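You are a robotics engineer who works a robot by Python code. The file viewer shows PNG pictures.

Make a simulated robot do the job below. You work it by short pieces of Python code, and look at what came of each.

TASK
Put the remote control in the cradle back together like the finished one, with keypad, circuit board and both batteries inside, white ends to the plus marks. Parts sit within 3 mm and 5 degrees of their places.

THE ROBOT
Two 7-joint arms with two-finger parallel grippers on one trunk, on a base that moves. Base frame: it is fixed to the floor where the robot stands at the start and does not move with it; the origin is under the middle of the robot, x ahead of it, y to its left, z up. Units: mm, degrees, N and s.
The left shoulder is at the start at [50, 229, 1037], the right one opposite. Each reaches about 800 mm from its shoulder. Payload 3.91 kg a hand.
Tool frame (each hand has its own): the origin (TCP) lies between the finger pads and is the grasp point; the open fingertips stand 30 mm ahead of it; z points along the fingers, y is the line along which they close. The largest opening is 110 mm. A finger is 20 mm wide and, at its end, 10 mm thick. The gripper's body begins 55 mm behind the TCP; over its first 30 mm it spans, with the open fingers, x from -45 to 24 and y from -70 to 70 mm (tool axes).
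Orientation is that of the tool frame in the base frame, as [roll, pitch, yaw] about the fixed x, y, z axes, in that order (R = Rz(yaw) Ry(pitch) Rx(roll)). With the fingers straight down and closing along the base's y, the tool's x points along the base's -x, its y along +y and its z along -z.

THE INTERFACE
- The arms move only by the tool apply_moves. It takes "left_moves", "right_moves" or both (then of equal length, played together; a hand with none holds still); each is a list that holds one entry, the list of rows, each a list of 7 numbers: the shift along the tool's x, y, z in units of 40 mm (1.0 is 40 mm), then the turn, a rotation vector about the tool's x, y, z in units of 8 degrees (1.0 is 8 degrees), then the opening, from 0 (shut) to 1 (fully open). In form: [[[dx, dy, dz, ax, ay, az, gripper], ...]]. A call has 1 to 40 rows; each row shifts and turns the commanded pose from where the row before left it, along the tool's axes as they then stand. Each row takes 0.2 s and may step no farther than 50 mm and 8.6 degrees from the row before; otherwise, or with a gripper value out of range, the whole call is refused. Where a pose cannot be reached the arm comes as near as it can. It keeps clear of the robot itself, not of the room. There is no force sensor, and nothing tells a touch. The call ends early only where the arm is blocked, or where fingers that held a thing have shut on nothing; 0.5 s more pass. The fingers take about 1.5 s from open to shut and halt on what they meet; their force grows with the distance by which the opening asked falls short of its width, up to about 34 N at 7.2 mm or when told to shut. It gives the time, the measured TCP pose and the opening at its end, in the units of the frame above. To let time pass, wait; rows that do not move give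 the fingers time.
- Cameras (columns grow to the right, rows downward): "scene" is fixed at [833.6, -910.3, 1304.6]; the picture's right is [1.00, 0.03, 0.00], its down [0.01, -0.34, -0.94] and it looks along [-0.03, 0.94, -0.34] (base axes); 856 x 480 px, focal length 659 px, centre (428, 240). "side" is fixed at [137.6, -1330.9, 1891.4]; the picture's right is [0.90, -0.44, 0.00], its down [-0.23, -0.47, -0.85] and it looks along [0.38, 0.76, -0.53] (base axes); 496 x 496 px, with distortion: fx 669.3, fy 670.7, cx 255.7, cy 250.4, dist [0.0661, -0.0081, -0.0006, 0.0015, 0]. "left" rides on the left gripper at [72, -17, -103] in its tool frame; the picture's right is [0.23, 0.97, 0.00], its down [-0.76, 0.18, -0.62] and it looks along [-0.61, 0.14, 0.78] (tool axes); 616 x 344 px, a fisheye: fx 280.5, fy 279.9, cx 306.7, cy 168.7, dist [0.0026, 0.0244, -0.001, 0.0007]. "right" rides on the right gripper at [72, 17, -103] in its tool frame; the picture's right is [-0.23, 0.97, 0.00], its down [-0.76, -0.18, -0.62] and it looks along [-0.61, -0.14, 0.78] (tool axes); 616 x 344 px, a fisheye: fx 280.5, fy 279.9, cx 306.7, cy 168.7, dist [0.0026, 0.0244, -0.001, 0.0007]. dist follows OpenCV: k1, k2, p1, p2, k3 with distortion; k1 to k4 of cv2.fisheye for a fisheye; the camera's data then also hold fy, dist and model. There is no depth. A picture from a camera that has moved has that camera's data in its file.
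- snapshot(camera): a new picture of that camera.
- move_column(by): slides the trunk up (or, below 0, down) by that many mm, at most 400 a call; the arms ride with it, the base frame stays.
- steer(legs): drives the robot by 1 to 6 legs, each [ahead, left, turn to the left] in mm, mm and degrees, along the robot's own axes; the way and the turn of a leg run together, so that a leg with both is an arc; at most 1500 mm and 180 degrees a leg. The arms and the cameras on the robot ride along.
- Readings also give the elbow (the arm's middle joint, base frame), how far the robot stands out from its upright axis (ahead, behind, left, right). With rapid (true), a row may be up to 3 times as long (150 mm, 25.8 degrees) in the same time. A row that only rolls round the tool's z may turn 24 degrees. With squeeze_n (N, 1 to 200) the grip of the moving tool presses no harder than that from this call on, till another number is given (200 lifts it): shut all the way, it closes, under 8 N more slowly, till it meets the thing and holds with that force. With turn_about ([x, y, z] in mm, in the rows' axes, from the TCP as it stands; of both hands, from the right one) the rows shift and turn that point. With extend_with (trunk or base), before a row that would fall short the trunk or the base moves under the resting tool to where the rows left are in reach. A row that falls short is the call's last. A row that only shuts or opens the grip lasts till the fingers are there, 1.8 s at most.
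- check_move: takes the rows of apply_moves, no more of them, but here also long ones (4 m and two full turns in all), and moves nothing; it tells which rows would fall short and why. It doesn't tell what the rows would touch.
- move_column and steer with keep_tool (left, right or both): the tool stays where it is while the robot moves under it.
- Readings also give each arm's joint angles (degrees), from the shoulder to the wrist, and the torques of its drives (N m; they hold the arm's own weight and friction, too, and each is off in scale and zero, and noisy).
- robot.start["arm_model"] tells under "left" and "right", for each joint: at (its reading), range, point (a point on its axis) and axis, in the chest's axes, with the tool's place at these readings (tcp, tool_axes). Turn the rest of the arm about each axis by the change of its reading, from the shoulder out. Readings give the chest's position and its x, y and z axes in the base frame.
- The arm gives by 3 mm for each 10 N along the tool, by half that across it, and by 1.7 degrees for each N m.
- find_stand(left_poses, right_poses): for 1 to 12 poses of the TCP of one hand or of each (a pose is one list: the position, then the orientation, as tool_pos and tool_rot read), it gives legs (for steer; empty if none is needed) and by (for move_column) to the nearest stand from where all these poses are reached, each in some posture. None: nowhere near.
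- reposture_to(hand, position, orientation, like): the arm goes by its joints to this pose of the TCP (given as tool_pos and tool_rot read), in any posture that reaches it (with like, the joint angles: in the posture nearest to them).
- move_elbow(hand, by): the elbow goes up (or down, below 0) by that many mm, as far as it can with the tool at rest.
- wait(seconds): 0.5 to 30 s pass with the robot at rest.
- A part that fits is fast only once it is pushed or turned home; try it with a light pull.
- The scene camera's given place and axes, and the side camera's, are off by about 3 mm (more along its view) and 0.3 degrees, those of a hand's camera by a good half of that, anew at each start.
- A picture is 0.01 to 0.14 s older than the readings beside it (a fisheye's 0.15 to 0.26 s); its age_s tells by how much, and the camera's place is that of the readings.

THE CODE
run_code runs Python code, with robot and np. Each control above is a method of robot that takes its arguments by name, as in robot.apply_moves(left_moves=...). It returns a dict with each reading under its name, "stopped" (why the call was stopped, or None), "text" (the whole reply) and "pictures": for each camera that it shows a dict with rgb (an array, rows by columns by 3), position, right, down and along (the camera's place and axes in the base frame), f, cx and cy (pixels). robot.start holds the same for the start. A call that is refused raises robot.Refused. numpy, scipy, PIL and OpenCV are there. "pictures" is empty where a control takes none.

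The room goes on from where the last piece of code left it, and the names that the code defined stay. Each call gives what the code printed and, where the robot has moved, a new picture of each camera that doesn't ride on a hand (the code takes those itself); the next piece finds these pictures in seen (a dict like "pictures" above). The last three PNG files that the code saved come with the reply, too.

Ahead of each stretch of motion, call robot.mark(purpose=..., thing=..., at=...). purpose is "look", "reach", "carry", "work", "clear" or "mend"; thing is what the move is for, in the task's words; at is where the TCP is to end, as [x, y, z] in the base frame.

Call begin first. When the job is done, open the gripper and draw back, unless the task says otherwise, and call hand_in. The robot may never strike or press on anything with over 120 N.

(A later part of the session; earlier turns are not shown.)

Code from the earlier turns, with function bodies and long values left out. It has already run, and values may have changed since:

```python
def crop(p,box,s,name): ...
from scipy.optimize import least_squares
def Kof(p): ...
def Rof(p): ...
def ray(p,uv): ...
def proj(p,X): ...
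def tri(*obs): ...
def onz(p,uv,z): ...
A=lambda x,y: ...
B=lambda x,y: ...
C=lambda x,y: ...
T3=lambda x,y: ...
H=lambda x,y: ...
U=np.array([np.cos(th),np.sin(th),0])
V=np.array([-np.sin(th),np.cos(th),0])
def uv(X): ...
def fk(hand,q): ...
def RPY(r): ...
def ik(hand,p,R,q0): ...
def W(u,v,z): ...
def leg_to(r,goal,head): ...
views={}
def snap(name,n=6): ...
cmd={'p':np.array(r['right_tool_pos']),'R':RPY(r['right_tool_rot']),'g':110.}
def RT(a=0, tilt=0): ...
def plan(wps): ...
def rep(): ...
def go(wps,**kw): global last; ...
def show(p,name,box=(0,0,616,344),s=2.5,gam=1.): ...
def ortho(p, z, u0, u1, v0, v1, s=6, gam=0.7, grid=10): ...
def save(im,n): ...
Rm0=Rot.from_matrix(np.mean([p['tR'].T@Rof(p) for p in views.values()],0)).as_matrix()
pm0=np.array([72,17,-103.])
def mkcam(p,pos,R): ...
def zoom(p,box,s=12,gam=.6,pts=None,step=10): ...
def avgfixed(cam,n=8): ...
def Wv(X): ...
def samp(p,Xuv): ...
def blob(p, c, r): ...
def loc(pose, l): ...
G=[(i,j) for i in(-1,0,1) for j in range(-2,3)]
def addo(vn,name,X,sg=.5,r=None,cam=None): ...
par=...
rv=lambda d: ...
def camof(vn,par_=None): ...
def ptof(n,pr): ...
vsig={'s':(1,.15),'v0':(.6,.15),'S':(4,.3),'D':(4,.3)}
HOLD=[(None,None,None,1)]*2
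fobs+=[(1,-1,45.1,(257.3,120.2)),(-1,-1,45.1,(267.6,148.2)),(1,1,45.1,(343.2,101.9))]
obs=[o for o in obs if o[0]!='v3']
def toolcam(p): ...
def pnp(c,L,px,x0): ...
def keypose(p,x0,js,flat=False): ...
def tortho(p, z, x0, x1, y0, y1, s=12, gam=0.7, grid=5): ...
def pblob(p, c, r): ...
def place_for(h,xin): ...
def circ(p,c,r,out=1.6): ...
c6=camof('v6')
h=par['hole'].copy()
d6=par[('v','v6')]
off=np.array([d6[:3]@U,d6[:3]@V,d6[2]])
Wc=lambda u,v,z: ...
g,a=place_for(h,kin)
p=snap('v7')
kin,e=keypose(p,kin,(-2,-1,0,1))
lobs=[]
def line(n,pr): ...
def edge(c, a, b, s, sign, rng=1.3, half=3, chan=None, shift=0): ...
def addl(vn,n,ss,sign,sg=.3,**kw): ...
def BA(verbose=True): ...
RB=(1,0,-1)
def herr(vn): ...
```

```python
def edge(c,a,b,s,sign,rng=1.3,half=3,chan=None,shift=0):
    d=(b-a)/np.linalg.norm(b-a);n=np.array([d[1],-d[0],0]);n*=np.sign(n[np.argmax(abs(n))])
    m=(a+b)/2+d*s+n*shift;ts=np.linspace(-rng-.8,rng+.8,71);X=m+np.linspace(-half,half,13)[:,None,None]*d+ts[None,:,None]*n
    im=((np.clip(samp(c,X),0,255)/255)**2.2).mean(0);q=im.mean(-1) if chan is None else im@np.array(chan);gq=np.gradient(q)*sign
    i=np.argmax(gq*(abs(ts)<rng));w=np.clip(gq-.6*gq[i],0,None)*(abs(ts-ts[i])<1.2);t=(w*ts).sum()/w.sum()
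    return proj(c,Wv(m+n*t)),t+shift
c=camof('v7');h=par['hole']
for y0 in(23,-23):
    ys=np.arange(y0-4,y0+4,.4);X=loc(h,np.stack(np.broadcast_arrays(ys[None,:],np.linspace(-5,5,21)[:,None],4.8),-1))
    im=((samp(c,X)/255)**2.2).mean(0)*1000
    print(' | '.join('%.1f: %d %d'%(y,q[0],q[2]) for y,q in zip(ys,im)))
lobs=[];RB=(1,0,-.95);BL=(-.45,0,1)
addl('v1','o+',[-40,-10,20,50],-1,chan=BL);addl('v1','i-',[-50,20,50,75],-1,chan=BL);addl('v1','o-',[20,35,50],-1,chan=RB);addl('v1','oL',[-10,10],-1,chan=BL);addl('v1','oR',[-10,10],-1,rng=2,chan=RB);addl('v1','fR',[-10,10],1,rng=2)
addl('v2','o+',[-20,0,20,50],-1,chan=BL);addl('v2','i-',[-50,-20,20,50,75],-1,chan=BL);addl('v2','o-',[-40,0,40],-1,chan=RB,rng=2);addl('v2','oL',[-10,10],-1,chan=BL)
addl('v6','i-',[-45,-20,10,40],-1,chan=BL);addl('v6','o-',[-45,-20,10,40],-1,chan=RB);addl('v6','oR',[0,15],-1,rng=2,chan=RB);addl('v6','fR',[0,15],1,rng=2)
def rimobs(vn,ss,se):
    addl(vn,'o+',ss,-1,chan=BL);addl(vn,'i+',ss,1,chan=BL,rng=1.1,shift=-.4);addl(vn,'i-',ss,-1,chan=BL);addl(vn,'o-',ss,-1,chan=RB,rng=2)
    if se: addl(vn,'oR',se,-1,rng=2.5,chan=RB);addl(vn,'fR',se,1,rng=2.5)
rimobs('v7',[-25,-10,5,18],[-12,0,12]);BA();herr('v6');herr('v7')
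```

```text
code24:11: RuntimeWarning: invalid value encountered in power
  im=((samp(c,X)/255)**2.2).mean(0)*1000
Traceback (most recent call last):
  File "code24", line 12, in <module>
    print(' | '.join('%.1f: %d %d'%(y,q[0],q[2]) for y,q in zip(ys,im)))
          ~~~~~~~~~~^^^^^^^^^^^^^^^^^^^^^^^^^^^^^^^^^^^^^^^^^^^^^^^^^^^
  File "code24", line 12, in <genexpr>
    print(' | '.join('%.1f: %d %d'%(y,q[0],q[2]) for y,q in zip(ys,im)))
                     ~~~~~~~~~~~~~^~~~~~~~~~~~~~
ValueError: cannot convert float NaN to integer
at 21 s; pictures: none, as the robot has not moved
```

```python
for y0 in(23,-23):
    ys=np.arange(y0-4,y0+4,.4);X=loc(h,np.stack(np.broadcast_arrays(ys[None,:],np.linspace(-5,5,21)[:,None],4.8),-1))
    im=((np.clip(samp(c,X),0,255)/255)**2.2).mean(0)*1000
    print(' | '.join('%.1f: %d %d'%(y,q[0],q[2]) for y,q in zip(ys,im)))
lobs=[];RB=(1,0,-.95);BL=(-.45,0,1)
addl('v1','o+',[-40,-10,20,50],-1,chan=BL);addl('v1','i-',[-50,20,50,75],-1,chan=BL);addl('v1','o-',[20,35,50],-1,chan=RB);addl('v1','oL',[-10,10],-1,chan=BL);addl('v1','oR',[-10,10],-1,rng=2,chan=RB);addl('v1','fR',[-10,10],1,rng=2)
addl('v2','o+',[-20,0,20,50],-1,chan=BL);addl('v2','i-',[-50,-20,20,50,75],-1,chan=BL);addl('v2','o-',[-40,0,40],-1,chan=RB,rng=2);addl('v2','oL',[-10,10],-1,chan=BL)
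addl('v6','i-',[-45,-20,10,40],-1,chan=BL);addl('v6','o-',[-45,-20,10,40],-1,chan=RB);addl('v6','oR',[0,15],-1,rng=2,chan=RB);addl('v6','fR',[0,15],1,rng=2)
def rimobs(vn,ss,se):
    addl(vn,'o+',ss,-1,chan=BL);addl(vn,'i+',ss,1,chan=BL,rng=1.1,shift=-.4);addl(vn,'i-',ss,-1,chan=BL);addl(vn,'o-',ss,-1,chan=RB,rng=2)
    if se: addl(vn,'oR',se,-1,rng=2.5,chan=RB);addl(vn,'fR',se,1,rng=2.5)
rimobs('v7',[-25,-10,5,18],[-12,0,12]);BA();herr('v6');herr('v7')
```

```text
19.0: 251 243 | 19.4: 228 220 | 19.8: 110 106 | 20.2: 18 16 | 20.6: 0 0 | 21.0: 0 0 | 21.4: 1 1 | 21.8: 11 12 | 22.2: 30 30 | 22.6: 34 34 | 23.0: 31 31 | 23.4: 25 23 | 23.8: 12 8 | 24.2: 4 1 | 24.6: 3 0 | 25.0: 4 0 | 25.4: 4 0 | 25.8: 5 0 | 26.2: 6 0 | 26.6: 7 0
-27.0: 184 60 | -26.6: 185 60 | -26.2: 190 62 | -25.8: 190 64 | -25.4: 162 55 | -25.0: 117 43 | -24.6: 83 39 | -24.2: 67 44 | -23.8: 60 50 | -23.4: 46 44 | -23.0: 23 23 | -22.6: 4 4 | -22.2: 0 0 | -21.8: 0 0 | -21.4: 2 2 | -21.0: 37 36 | -20.6: 139 135 | -20.2: 228 221 | -19.8: 254 246 | -19.4: 246 238
v1 o+ [ 0.03 -0.03  0.05 -0.07]
v1 i- [-0.02 -0.31 -0.4  -0.36]
v1 o- [-1.43 -1.39 -1.4 ]
v1 oL [-0.21 -0.2 ]
v1 oR [-1.92 -1.98]
v1 fR [0.46 0.62]
v2 o+ [-0.29 -0.29 -0.23 -0.26]
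v2 i- [-0.47 -0.55 -0.7  -0.75 -0.77]
v2 o- [-1.82 -1.85 -1.78]
v2 oL [-0.09 -0.02]
v6 i- [-0.29 -0.41 -0.37 -0.33]
v6 o- [-1.58 -1.57 -1.5  -1.45]
v6 oR [-2.16 -2.14]
v6 fR [0.33 0.32]
v7 o+ [0.28 0.3  0.41 0.36]
v7 i+ [-0.71 -0.7  -0.66 -0.67]
v7 i- [-0.5  -0.39 -0.39 -0.43]
v7 o- [-1.76 -1.7  -1.66 -1.49]
v7 oR [-2.18 -2.15 -2.19]
v7 fR [0.48 0.41 0.33]
mount [ 2.01  1.76  0.28  0.01  0.02 -0.23] +- [0.42 0.33 0.7  0.11 0.12 0.08]
key [ 173.51 -122.84  826.8    -5.66] +- [0.31 0.43 0.89 0.11]
hole [  73.08 -148.84  841.23   -0.96] +- [0.38 0.44 0.83 0.12]
fing [ 9.61 29.97  0.87] +- [0.09 0.48 0.17]
lev [ 0.02 -0.02] +- [0.1 0.1]
('v', 'D') [ 0.81 -1.42 -0.47 -0.18 -0.11 -0.12] +- [3.55 3.67 3.78 0.14 0.18 0.17]
('v', 'S') [ 1.33  0.79 -0.28  0.03 -0.25 -0.5 ] +- [2.36 2.55 2.47 0.13 0.16 0.13]
('v', 's') [ 0.18  0.1   0.03  0.03 -0.02 -0.05] +- [0.84 0.77 0.86 0.13 0.13 0.12]
('v', 'v0') [-0.1  -1.18  0.86  0.03 -0.01 -0.03] +- [1.09 1.23 0.73 0.25 0.25 0.11]
('v', 'v1') [ 0.15 -0.02 -0.03 -0.06  0.13  0.02] +- [0.3  0.3  0.3  0.1  0.11 0.08]
('v', 'v2') [-0.01  0.1   0.03 -0.04 -0.01  0.13] +- [0.3  0.29 0.3  0.11 0.11 0.08]
('v', 'v6') [-1.19 -0.35  0.59 -0.05 -0.02  0.04] +- [0.35 0.34 0.34 0.13 0.16 0.1 ]
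('v', 'v7') [-0.51 -0.22 -0.78  0.12 -0.01 -0.06] +- [0.41 0.44 0.43 0.16 0.16 0.11]
sh [ 23.81  22.09   6.26  89.64 -89.8 ] +- [0.09 0.09 0.09 0.26 0.31]
{'D': 0.13, 'S': 0.11, 's': 0.08, 'v0': 0.06, 'v1': 0.08, 'v1l': 0.09, 'v2': 0.11, 'v2l': 0.09, 'v6': 0.09, 'v6l': 0.08, 'v7': 0.12, 'v7l': 0.12, 'f': 0.16}
hand err v6 [-1.15  0.46  0.59 -0.05  0.01  0.04]
hand err v7 [-0.54  0.14 -0.78  0.08 -0.08 -0.06]
at 21 s; pictures: none, as the robot has not moved
```

```python
off=herr('v7')[:3];h=par['hole'].copy();g,a=place_for(h,kin)
go([(Wc(g[0],g[1],878.2),None,None,1)]+HOLD)
def locate(vn,pts=(),sig=(1.,.12)):
    # pose error of one view against the known shell
    ls=[o for o in lobs if o[0]==vn];ps_=[o for o in obs if o[0]==vn]
    d0=np.r_[off[0]*U+off[1]*V+[0,0,off[2]],0,0,0]
    def f(d):
        pr=dict(par);pr[('v',vn)]=d;c=camof(vn,pr);out=[(d-d0)[:3]/sig[0],d[3:]/sig[1]]
        for o in ls:
            E=Wv(line(o[1],pr))-c['position'];N=np.cross(E[0],E[1]);out.append([ray(c,o[2])@N/np.linalg.norm(N)*c['f']/o[3]])
        for o in ps_: out.append((proj(c,Wv(ptof(o[1],pr)))-o[2])/o[3])
        return np.concatenate(out)
    s=least_squares(f,d0,loss='soft_l1',f_scale=2);par[('v',vn)]=s.x;print('rms',np.sqrt((s.fun[6:]**2).mean()).round(2));return herr(vn)
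def newview(vn):
    p=snap(vn);par[('v',vn)]=np.r_[off[0]*U+off[1]*V+[0,0,off[2]],0,0,0];vsig[vn]=(1.,.18);return p
p=newview('v8');rimobs('v8',[-25,-10,5,18],[-12,0,12]);obs.append(('v8','phR',blob(camof('v8'),par[('p','phR')],4.5),.4))
off=locate('v8')[:3];err=uv(cmd['p'])+off-[g[0],g[1],878.2];print('err',err)
if np.abs(err[:2]).max()<.45:
    robot.mark(purpose='clear',thing='keypad',at=list(cmd['p']))
    go([(None,None,46,1)]+HOLD)
    p=newview('v9');show(p,'a.png',gam=.7);print(keypose(p,kin+[0,0,7.5,0,0,0],(-2,-1,0,1)))
```

```text
hand err v7 [-0.54  0.14 -0.78  0.08 -0.08 -0.06]
t 21.8 stop None uvz [  72.26 -188.18  878.3 ] cmd [  72.92 -187.72  878.98] rot err uvz [ 0.2  -0.01 -0.11] w 38.3
  q [115.9, 60.3, -114.3, 119.7, -79.8, 82.4, -2.4] tau [9.24, -2.22, 4.05, -0.7, -0.06, -0.05, -0.07] chest [354.2, -377.9, 1036.9] elbow [  30. -484. 1105.]
v8 o+ [-0.43 -0.47 -0.42 -0.5 ]
v8 i+ [-0.25 -0.29 -0.31 -0.38]
v8 i- [-0.21 -0.18 -0.23 -0.28]
v8 o- [-0.52 -0.33 -0.37 -0.25]
v8 oR [0.52 0.63 0.71]
v8 fR [0.71 0.72 0.72]
rms 0.5
hand err v8 [-0.24 -0.3  -0.47  0.02 -0.08 -0.05]
err [ 0.3  -0.44  0.31]
t 22.8 stop None uvz [  71.89 -188.01  878.3 ] cmd [  72.92 -187.72  878.98] rot err uvz [ 0.2  -0.01 -0.11] w 46.5
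  q [115.8, 60.2, -114.2, 119.8, -79.8, 82.4, -2.4] tau [9.28, -2.31, 4.09, -1.05, -0.04, -0.02, -0.08] chest [354.2, -377.9, 1036.9] elbow [  30. -484. 1105.]
(array([38.87, -0.21, 36.13,  0.44, -0.37, -0.34]), np.float64(0.04717267602083934))
at 23 s; pictures: scene, side, a.png
```

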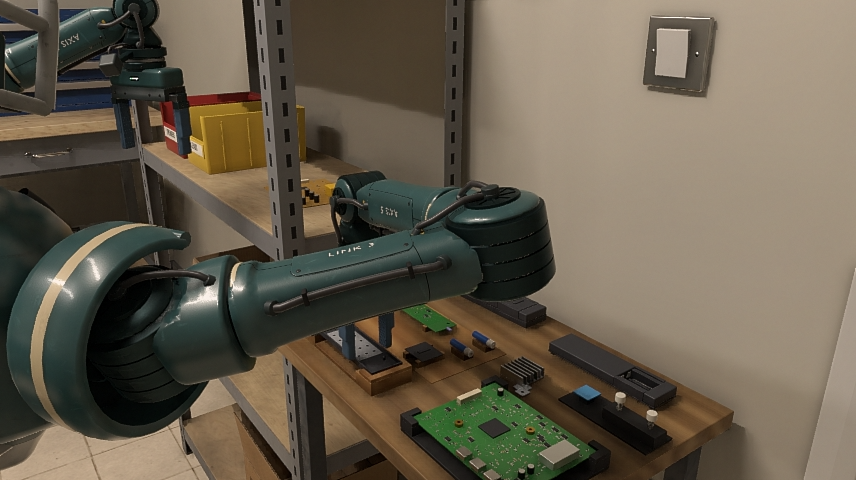

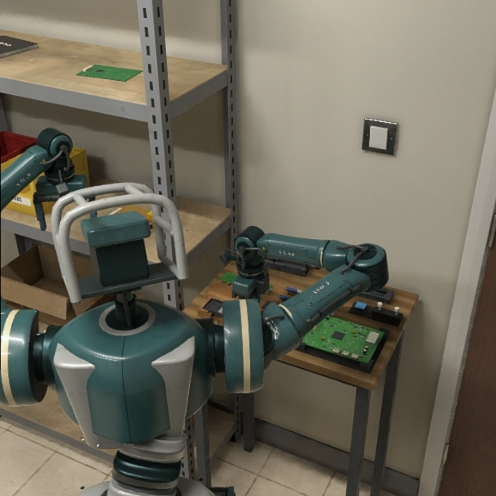

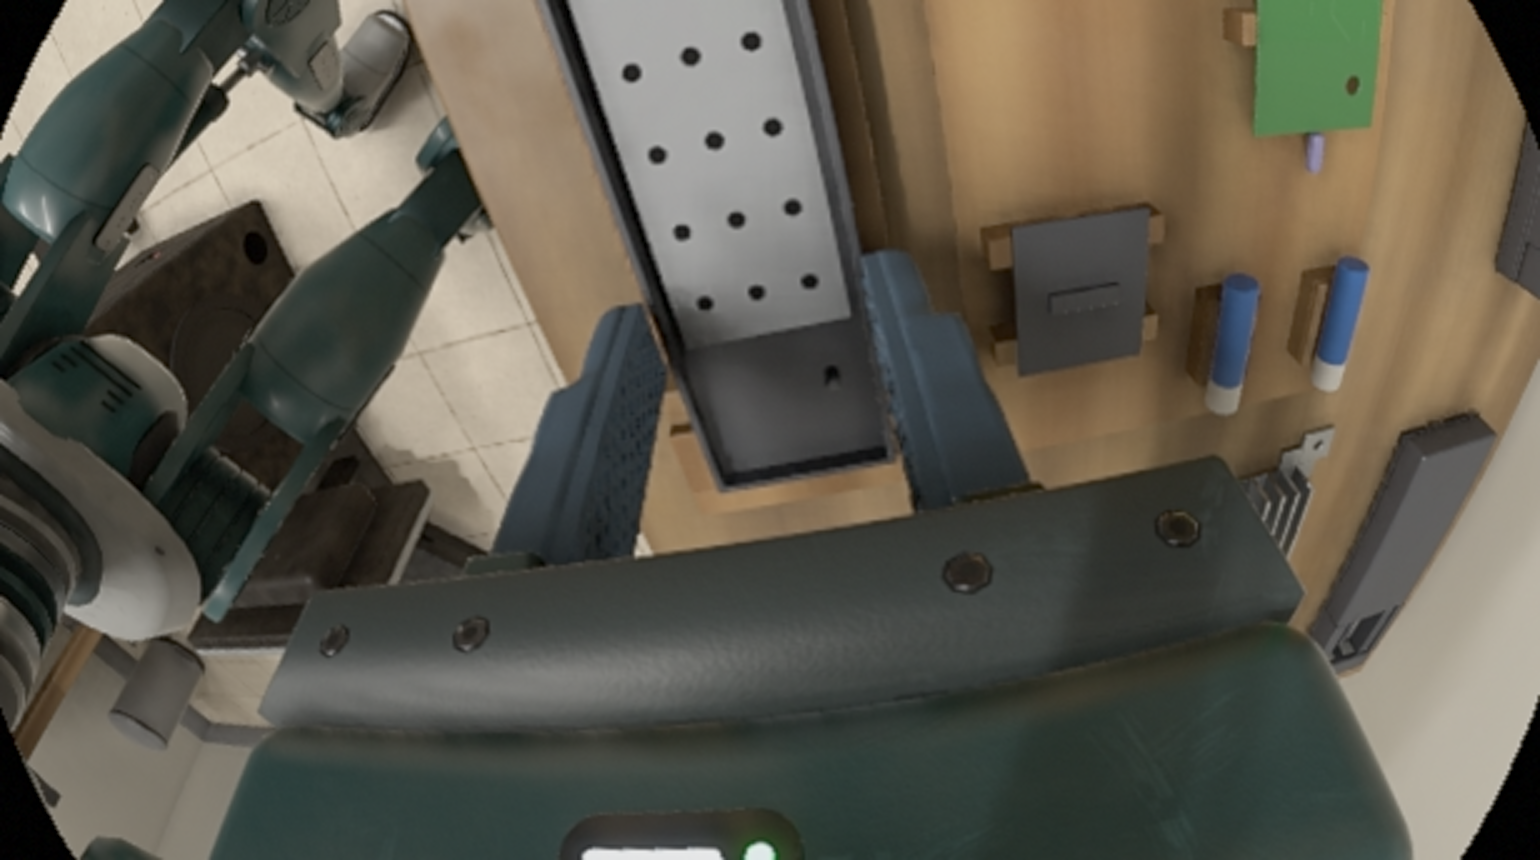

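```python
rimobs('v9',[-25,-10,5,18],[-12,0,12]);obs.append(('v9','phR',blob(camof('v9'),par[('p','phR')],4.5),.4));off=locate('v9')[:3]
Dn=avgfixed('side');Dc=mkcam(Dn,camof('D')['position'],Rof(camof('D')))
pts=proj(Dc,[cmd['p']+cmd['R']@np.array([x,18,z]) for x in(74,90,110) for z in(-83,-103,-123)])
save(zoom(Dn,(195,210,285,300),pts=pts),'a.png')
print(par[('p','phL')],par[('p','phR')],np.linalg.norm(par[('p','phL')]-par[('p','phR')]))
save(np.vstack([np.hstack([ortho(camof(v),z,74,94,-221,-201,s=15,grid=2,gam=.6) for v in('v1','v6','v9')]+[ortho(camof(v),z,64,84,-103,-83,s=15,grid=2,gam=.6) for v in('v1','v2')]) for z in(841.2,844,847)]),'b.png')
```

```text
v9 o+ [0.24 0.21 0.24 0.23]
v9 i+ [0.28 0.24 0.27 0.17]
v9 i- [0.42 0.35 0.31 0.28]
v9 o- [0.36 0.28 0.36 0.28]
v9 oR [-0.46 -0.28 -0.3 ]
v9 fR [-0.26 -0.37 -0.25]
rms 0.28
hand err v9 [-0.58  0.08 -0.3   0.05 -0.05 -0.1 ]
[224.67 -43.31 830.6 ] [ 235.17 -161.65  829.99] 118.8092767621112
at 23 s; pictures: a.png, b.png
```

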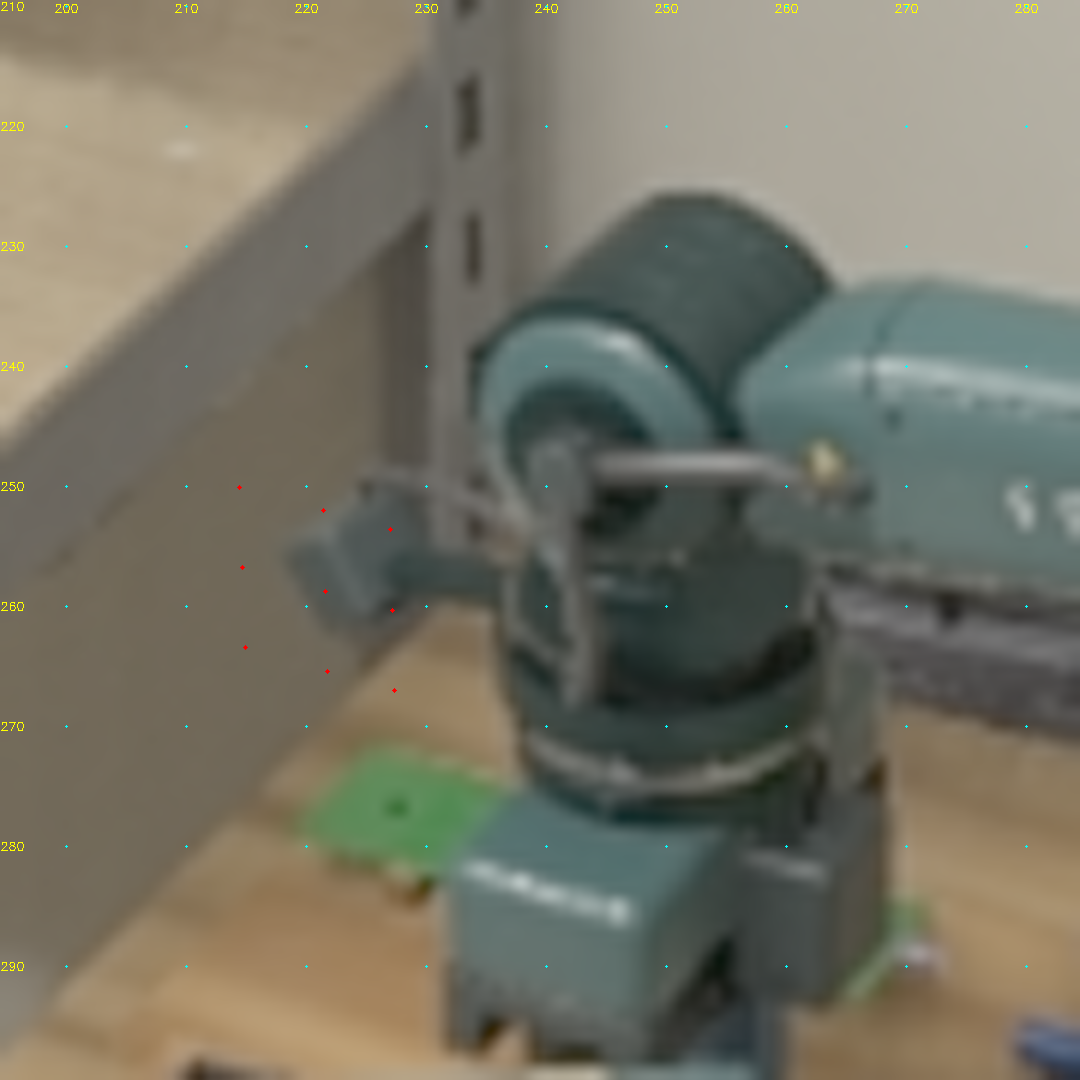

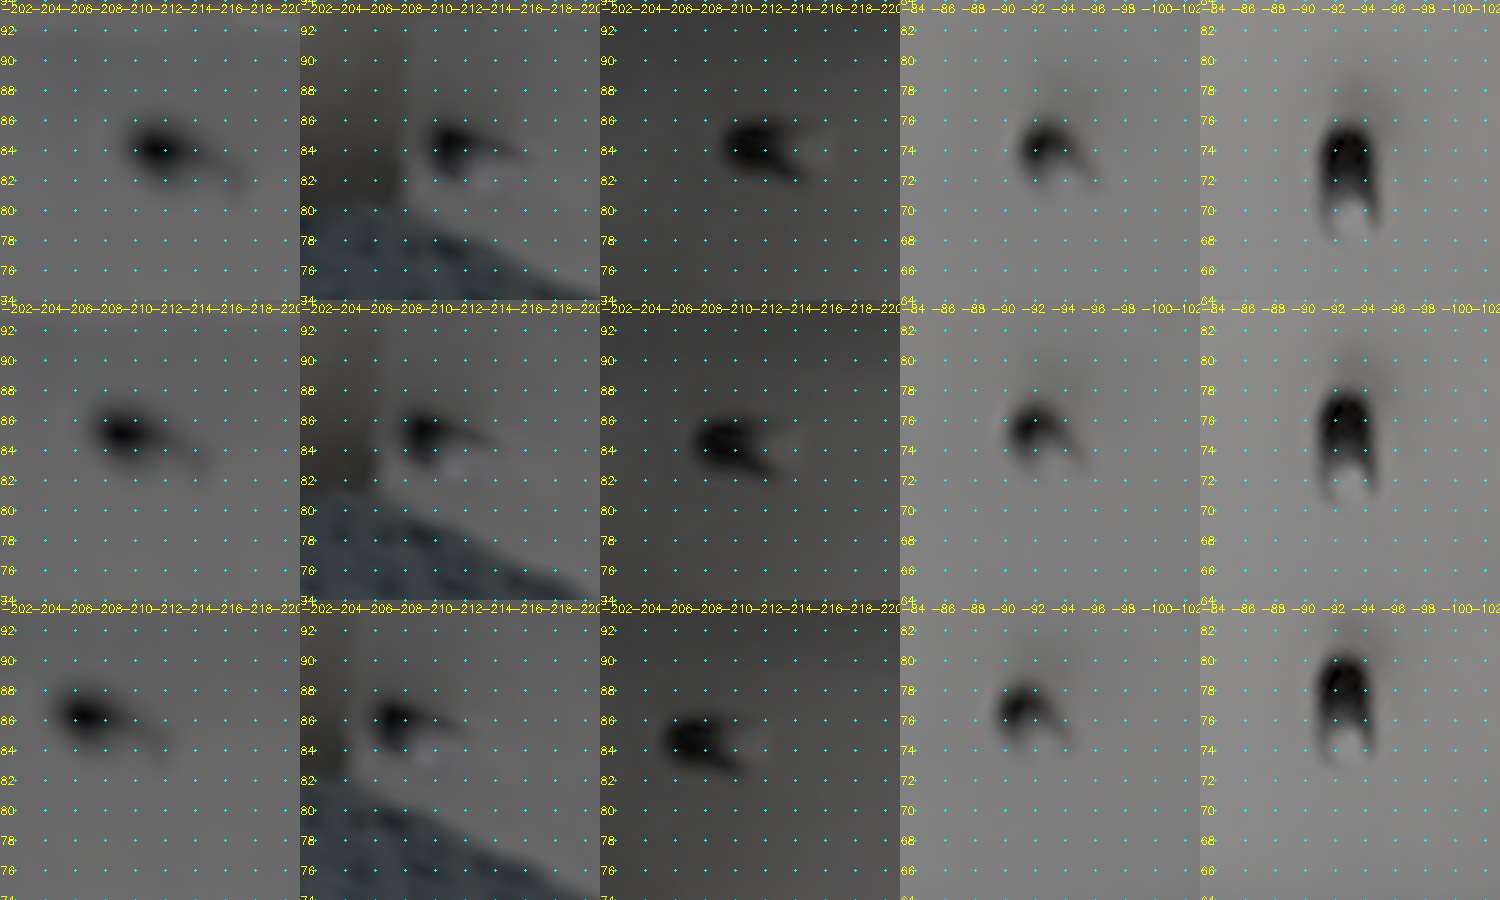

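```python
pb=np.array([223.96,-99.3,830.2,-.73]);g=loc(pb,(0,-2,0))
robot.mark(purpose='reach',thing='circuit board',at=list(W(g[0],g[1],858)))
off=np.zeros(3)
go([(cmd['p']+[0,0,9],None,None,9),(W(150,-145,895),RT(-1),50,28),(W(g[0]-3,g[1]-2,882),RT(pb[3]),52,22),(W(g[0],g[1],870),None,None,7)]+HOLD)
p=newview('p1');show(p,'a.png',gam=.7);save(tortho(p,39.8,-75,65,-36,40,s=10),'b.png')
```

```text
t 25.5 stop None uvz [ 222.74 -100.67  870.7 ] cmd [ 223.93 -101.3   870.  ] rot err uvz [ 0.1  -0.2   0.13] w 52.2
  q [104.6, 36.9, -110.8, 73.4, -75.3, 82.0, -26.2] tau [13.99, -0.46, 4.0, -1.22, 0.01, -0.12, 0.01] chest [354.1, -377.9, 1036.4] elbow [  73. -359. 1095.]
at 26 s; pictures: scene, side, a.png, b.png
```

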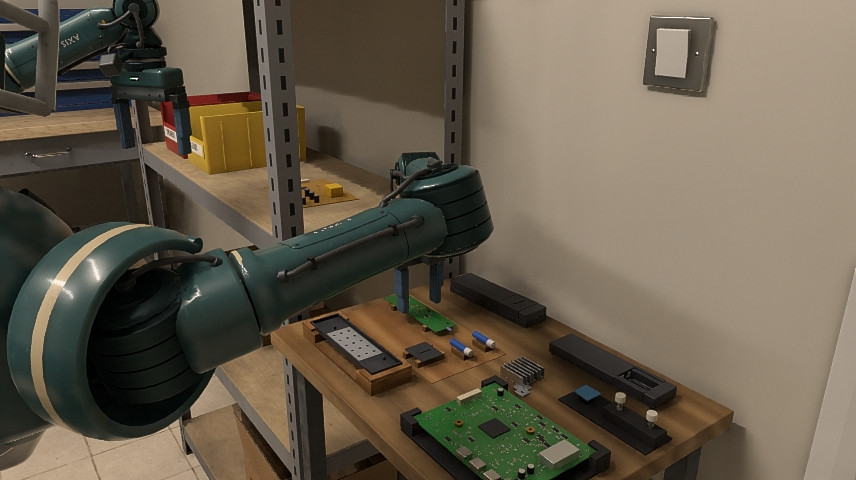

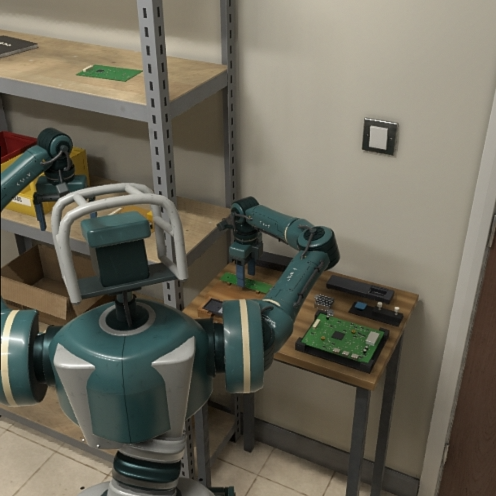

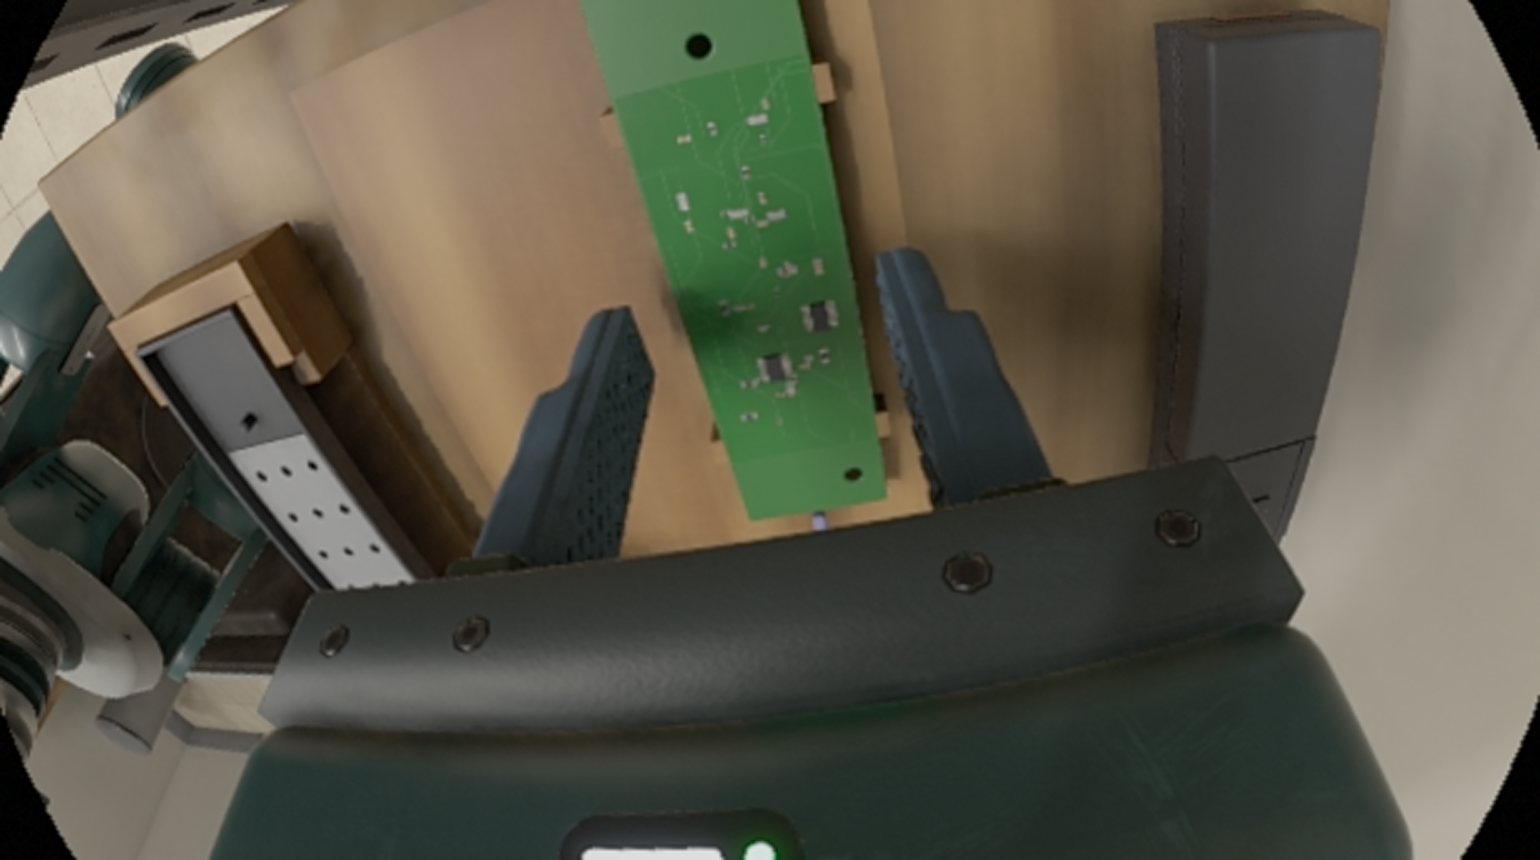

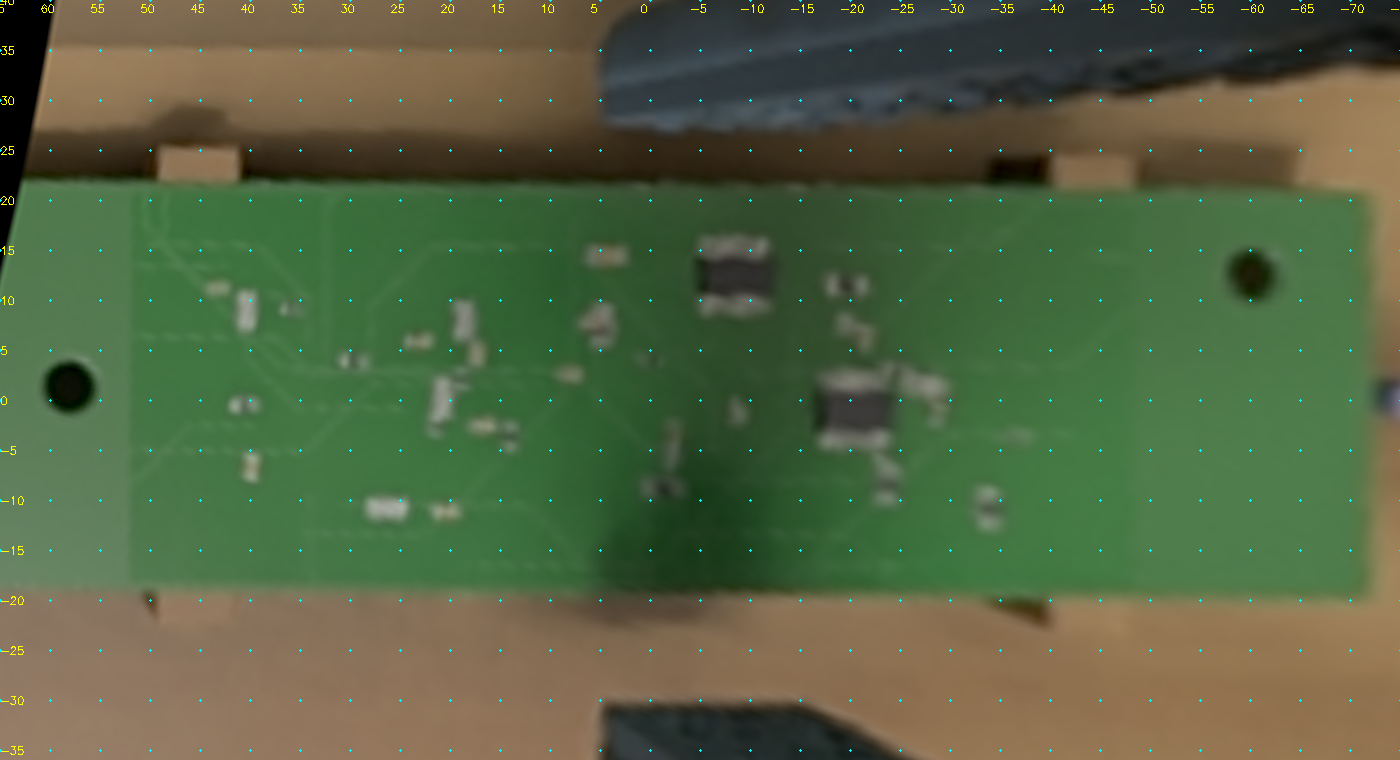

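```python
save(zoom(p,(450,0,570,60),s=12,gam=.7),'c.png')
def rel(x,y,z): return cmd['p']+cmd['R']@np.array([x,y,z],float)
def turned(a): return cmd['R']@RPY([0,0,a])
go([(rel(0,1.1,6),turned(.35),48,3),(rel(0,1.1,12),None,None,3),(None,None,None,1),(None,None,0,1)]+HOLD,squeeze_n=10)
p=newview('p2');show(p,'a.png',gam=.7);save(tortho(p,27.8,-75,65,-36,40,s=10),'b.png')
```

```text
t 28.3 stop None uvz [ 224.25 -101.98  857.7 ] cmd [ 225.03 -101.31  858.  ] rot err uvz [ 0.2  -0.1  -0.02] w 40.0
  q [103.4, 36.8, -111.0, 73.0, -75.9, 80.8, -25.9] tau [14.28, -1.01, 3.84, -1.1, 0.06, -0.14, 0.0] chest [354.2, -377.9, 1036.4] elbow [  70. -359. 1088.]
at 28 s; pictures: scene, side, c.png, a.png, b.png
```

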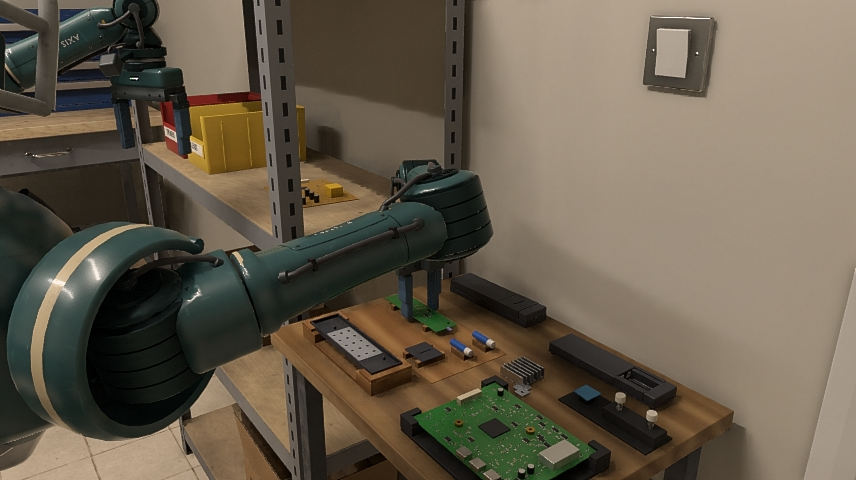

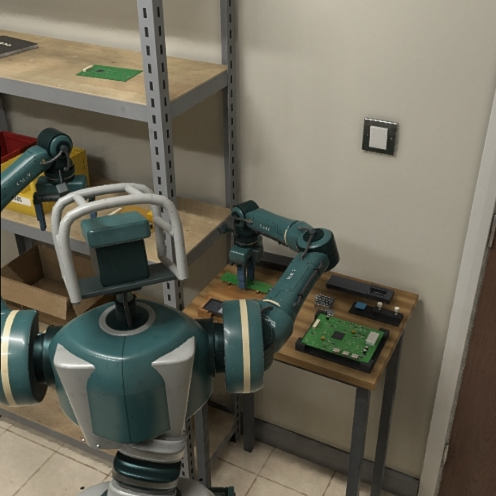

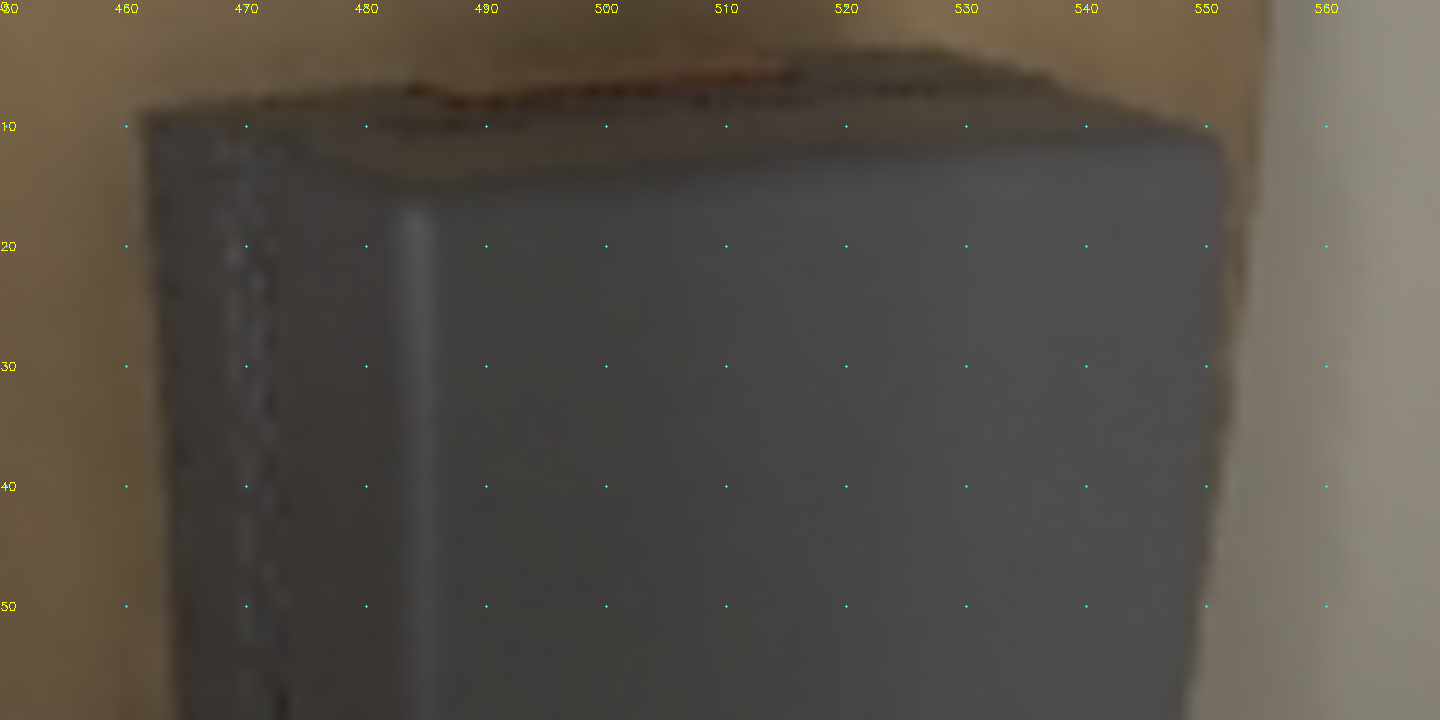

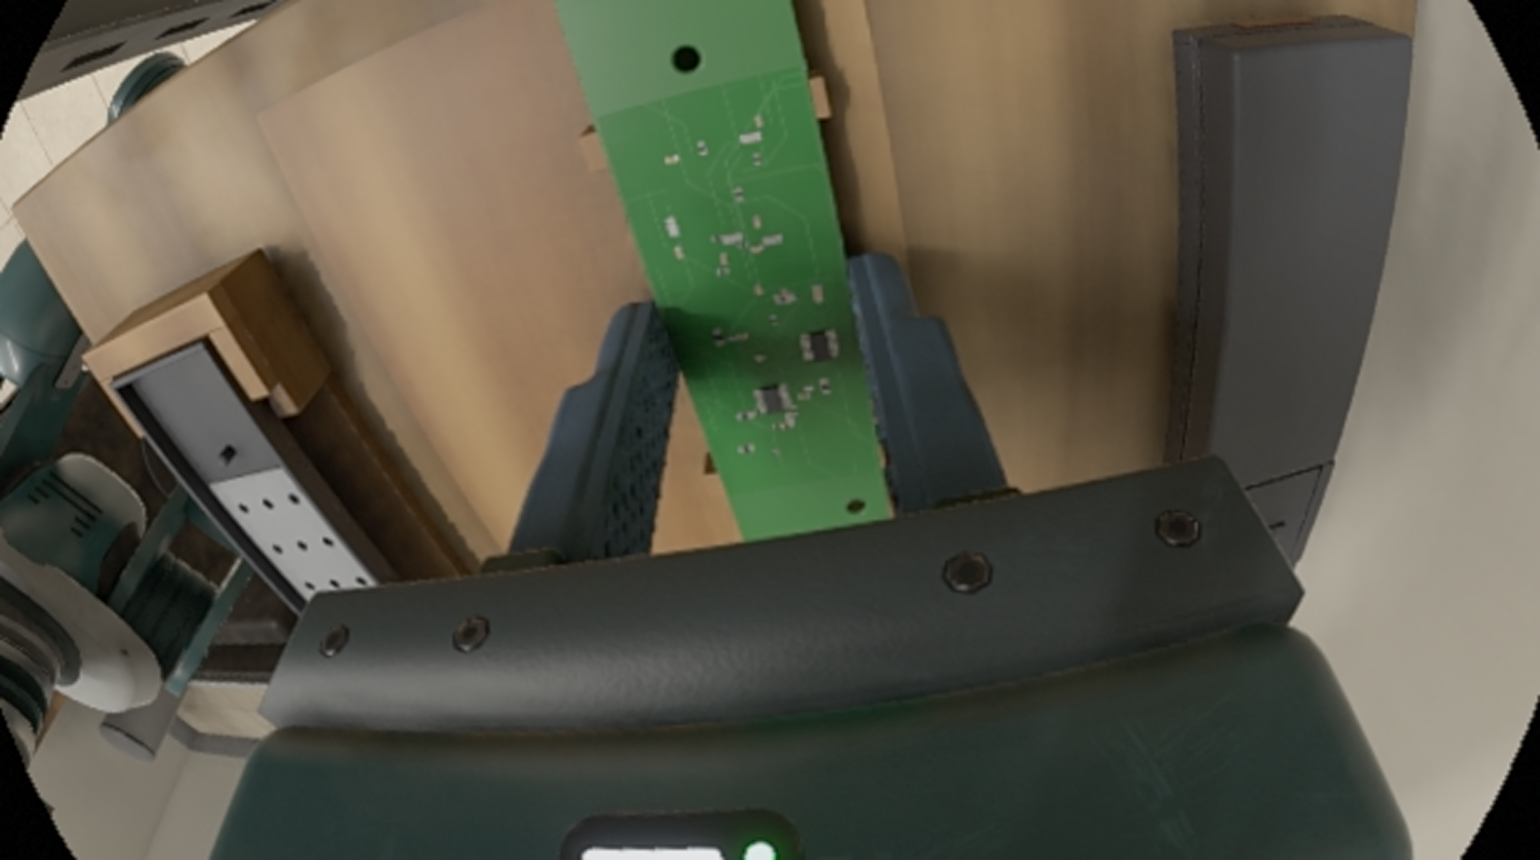

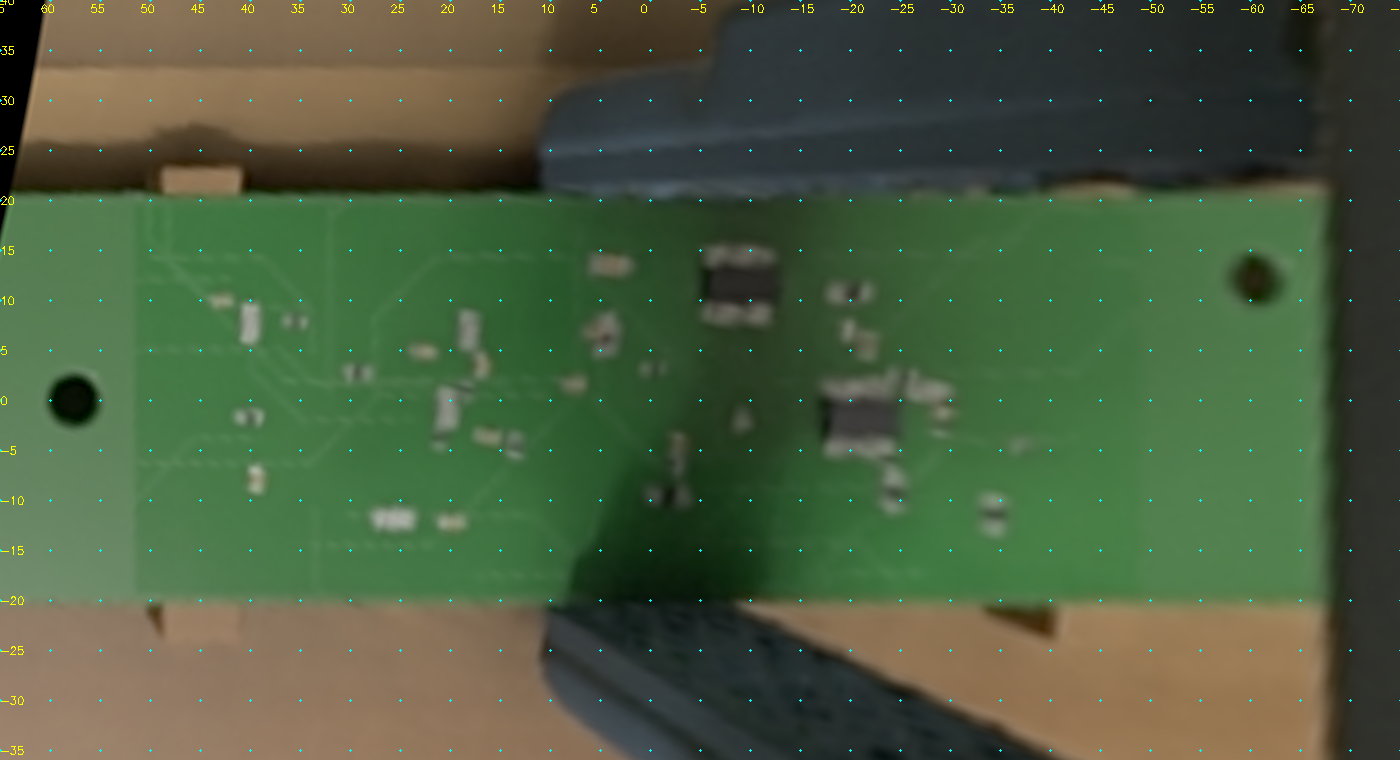

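```python
def sat(im,k=2.5):
    f=im.astype(float);m=f.mean(-1,keepdims=True);return np.clip(m+(f-m)*k,0,255).astype(np.uint8)
a=ortho(camof('v1'),845,42,106,-72,-48,s=12,grid=0,gam=.55);b=ortho(camof('p1'),845,42,106,-72,-48,s=12,grid=0,gam=.55)
c_=ortho(camof('S'),845,42,106,-252,-228,s=12,grid=0,gam=.55);d=ortho(camof('v9'),845,42,106,-252,-228,s=12,grid=0,gam=.55)
e=ortho(camof('p2'),822,316,380,-70,-46,s=12,grid=0,gam=.55)
save(sat(np.hstack([a,b,c_,d,e]),1.8),'a.png')
save(np.hstack([zoom(views['S'],(360,350,420,400),s=12,gam=.5),zoom(views['S'],(495,285,555,335),s=12,gam=.5)]),'b.png')
save(ortho(camof('v0'),834,290,390,-500,-280,s=6.5,gam=.5),'c.png')
```

```text
at 28 s; pictures: a.png, b.png, c.png
```

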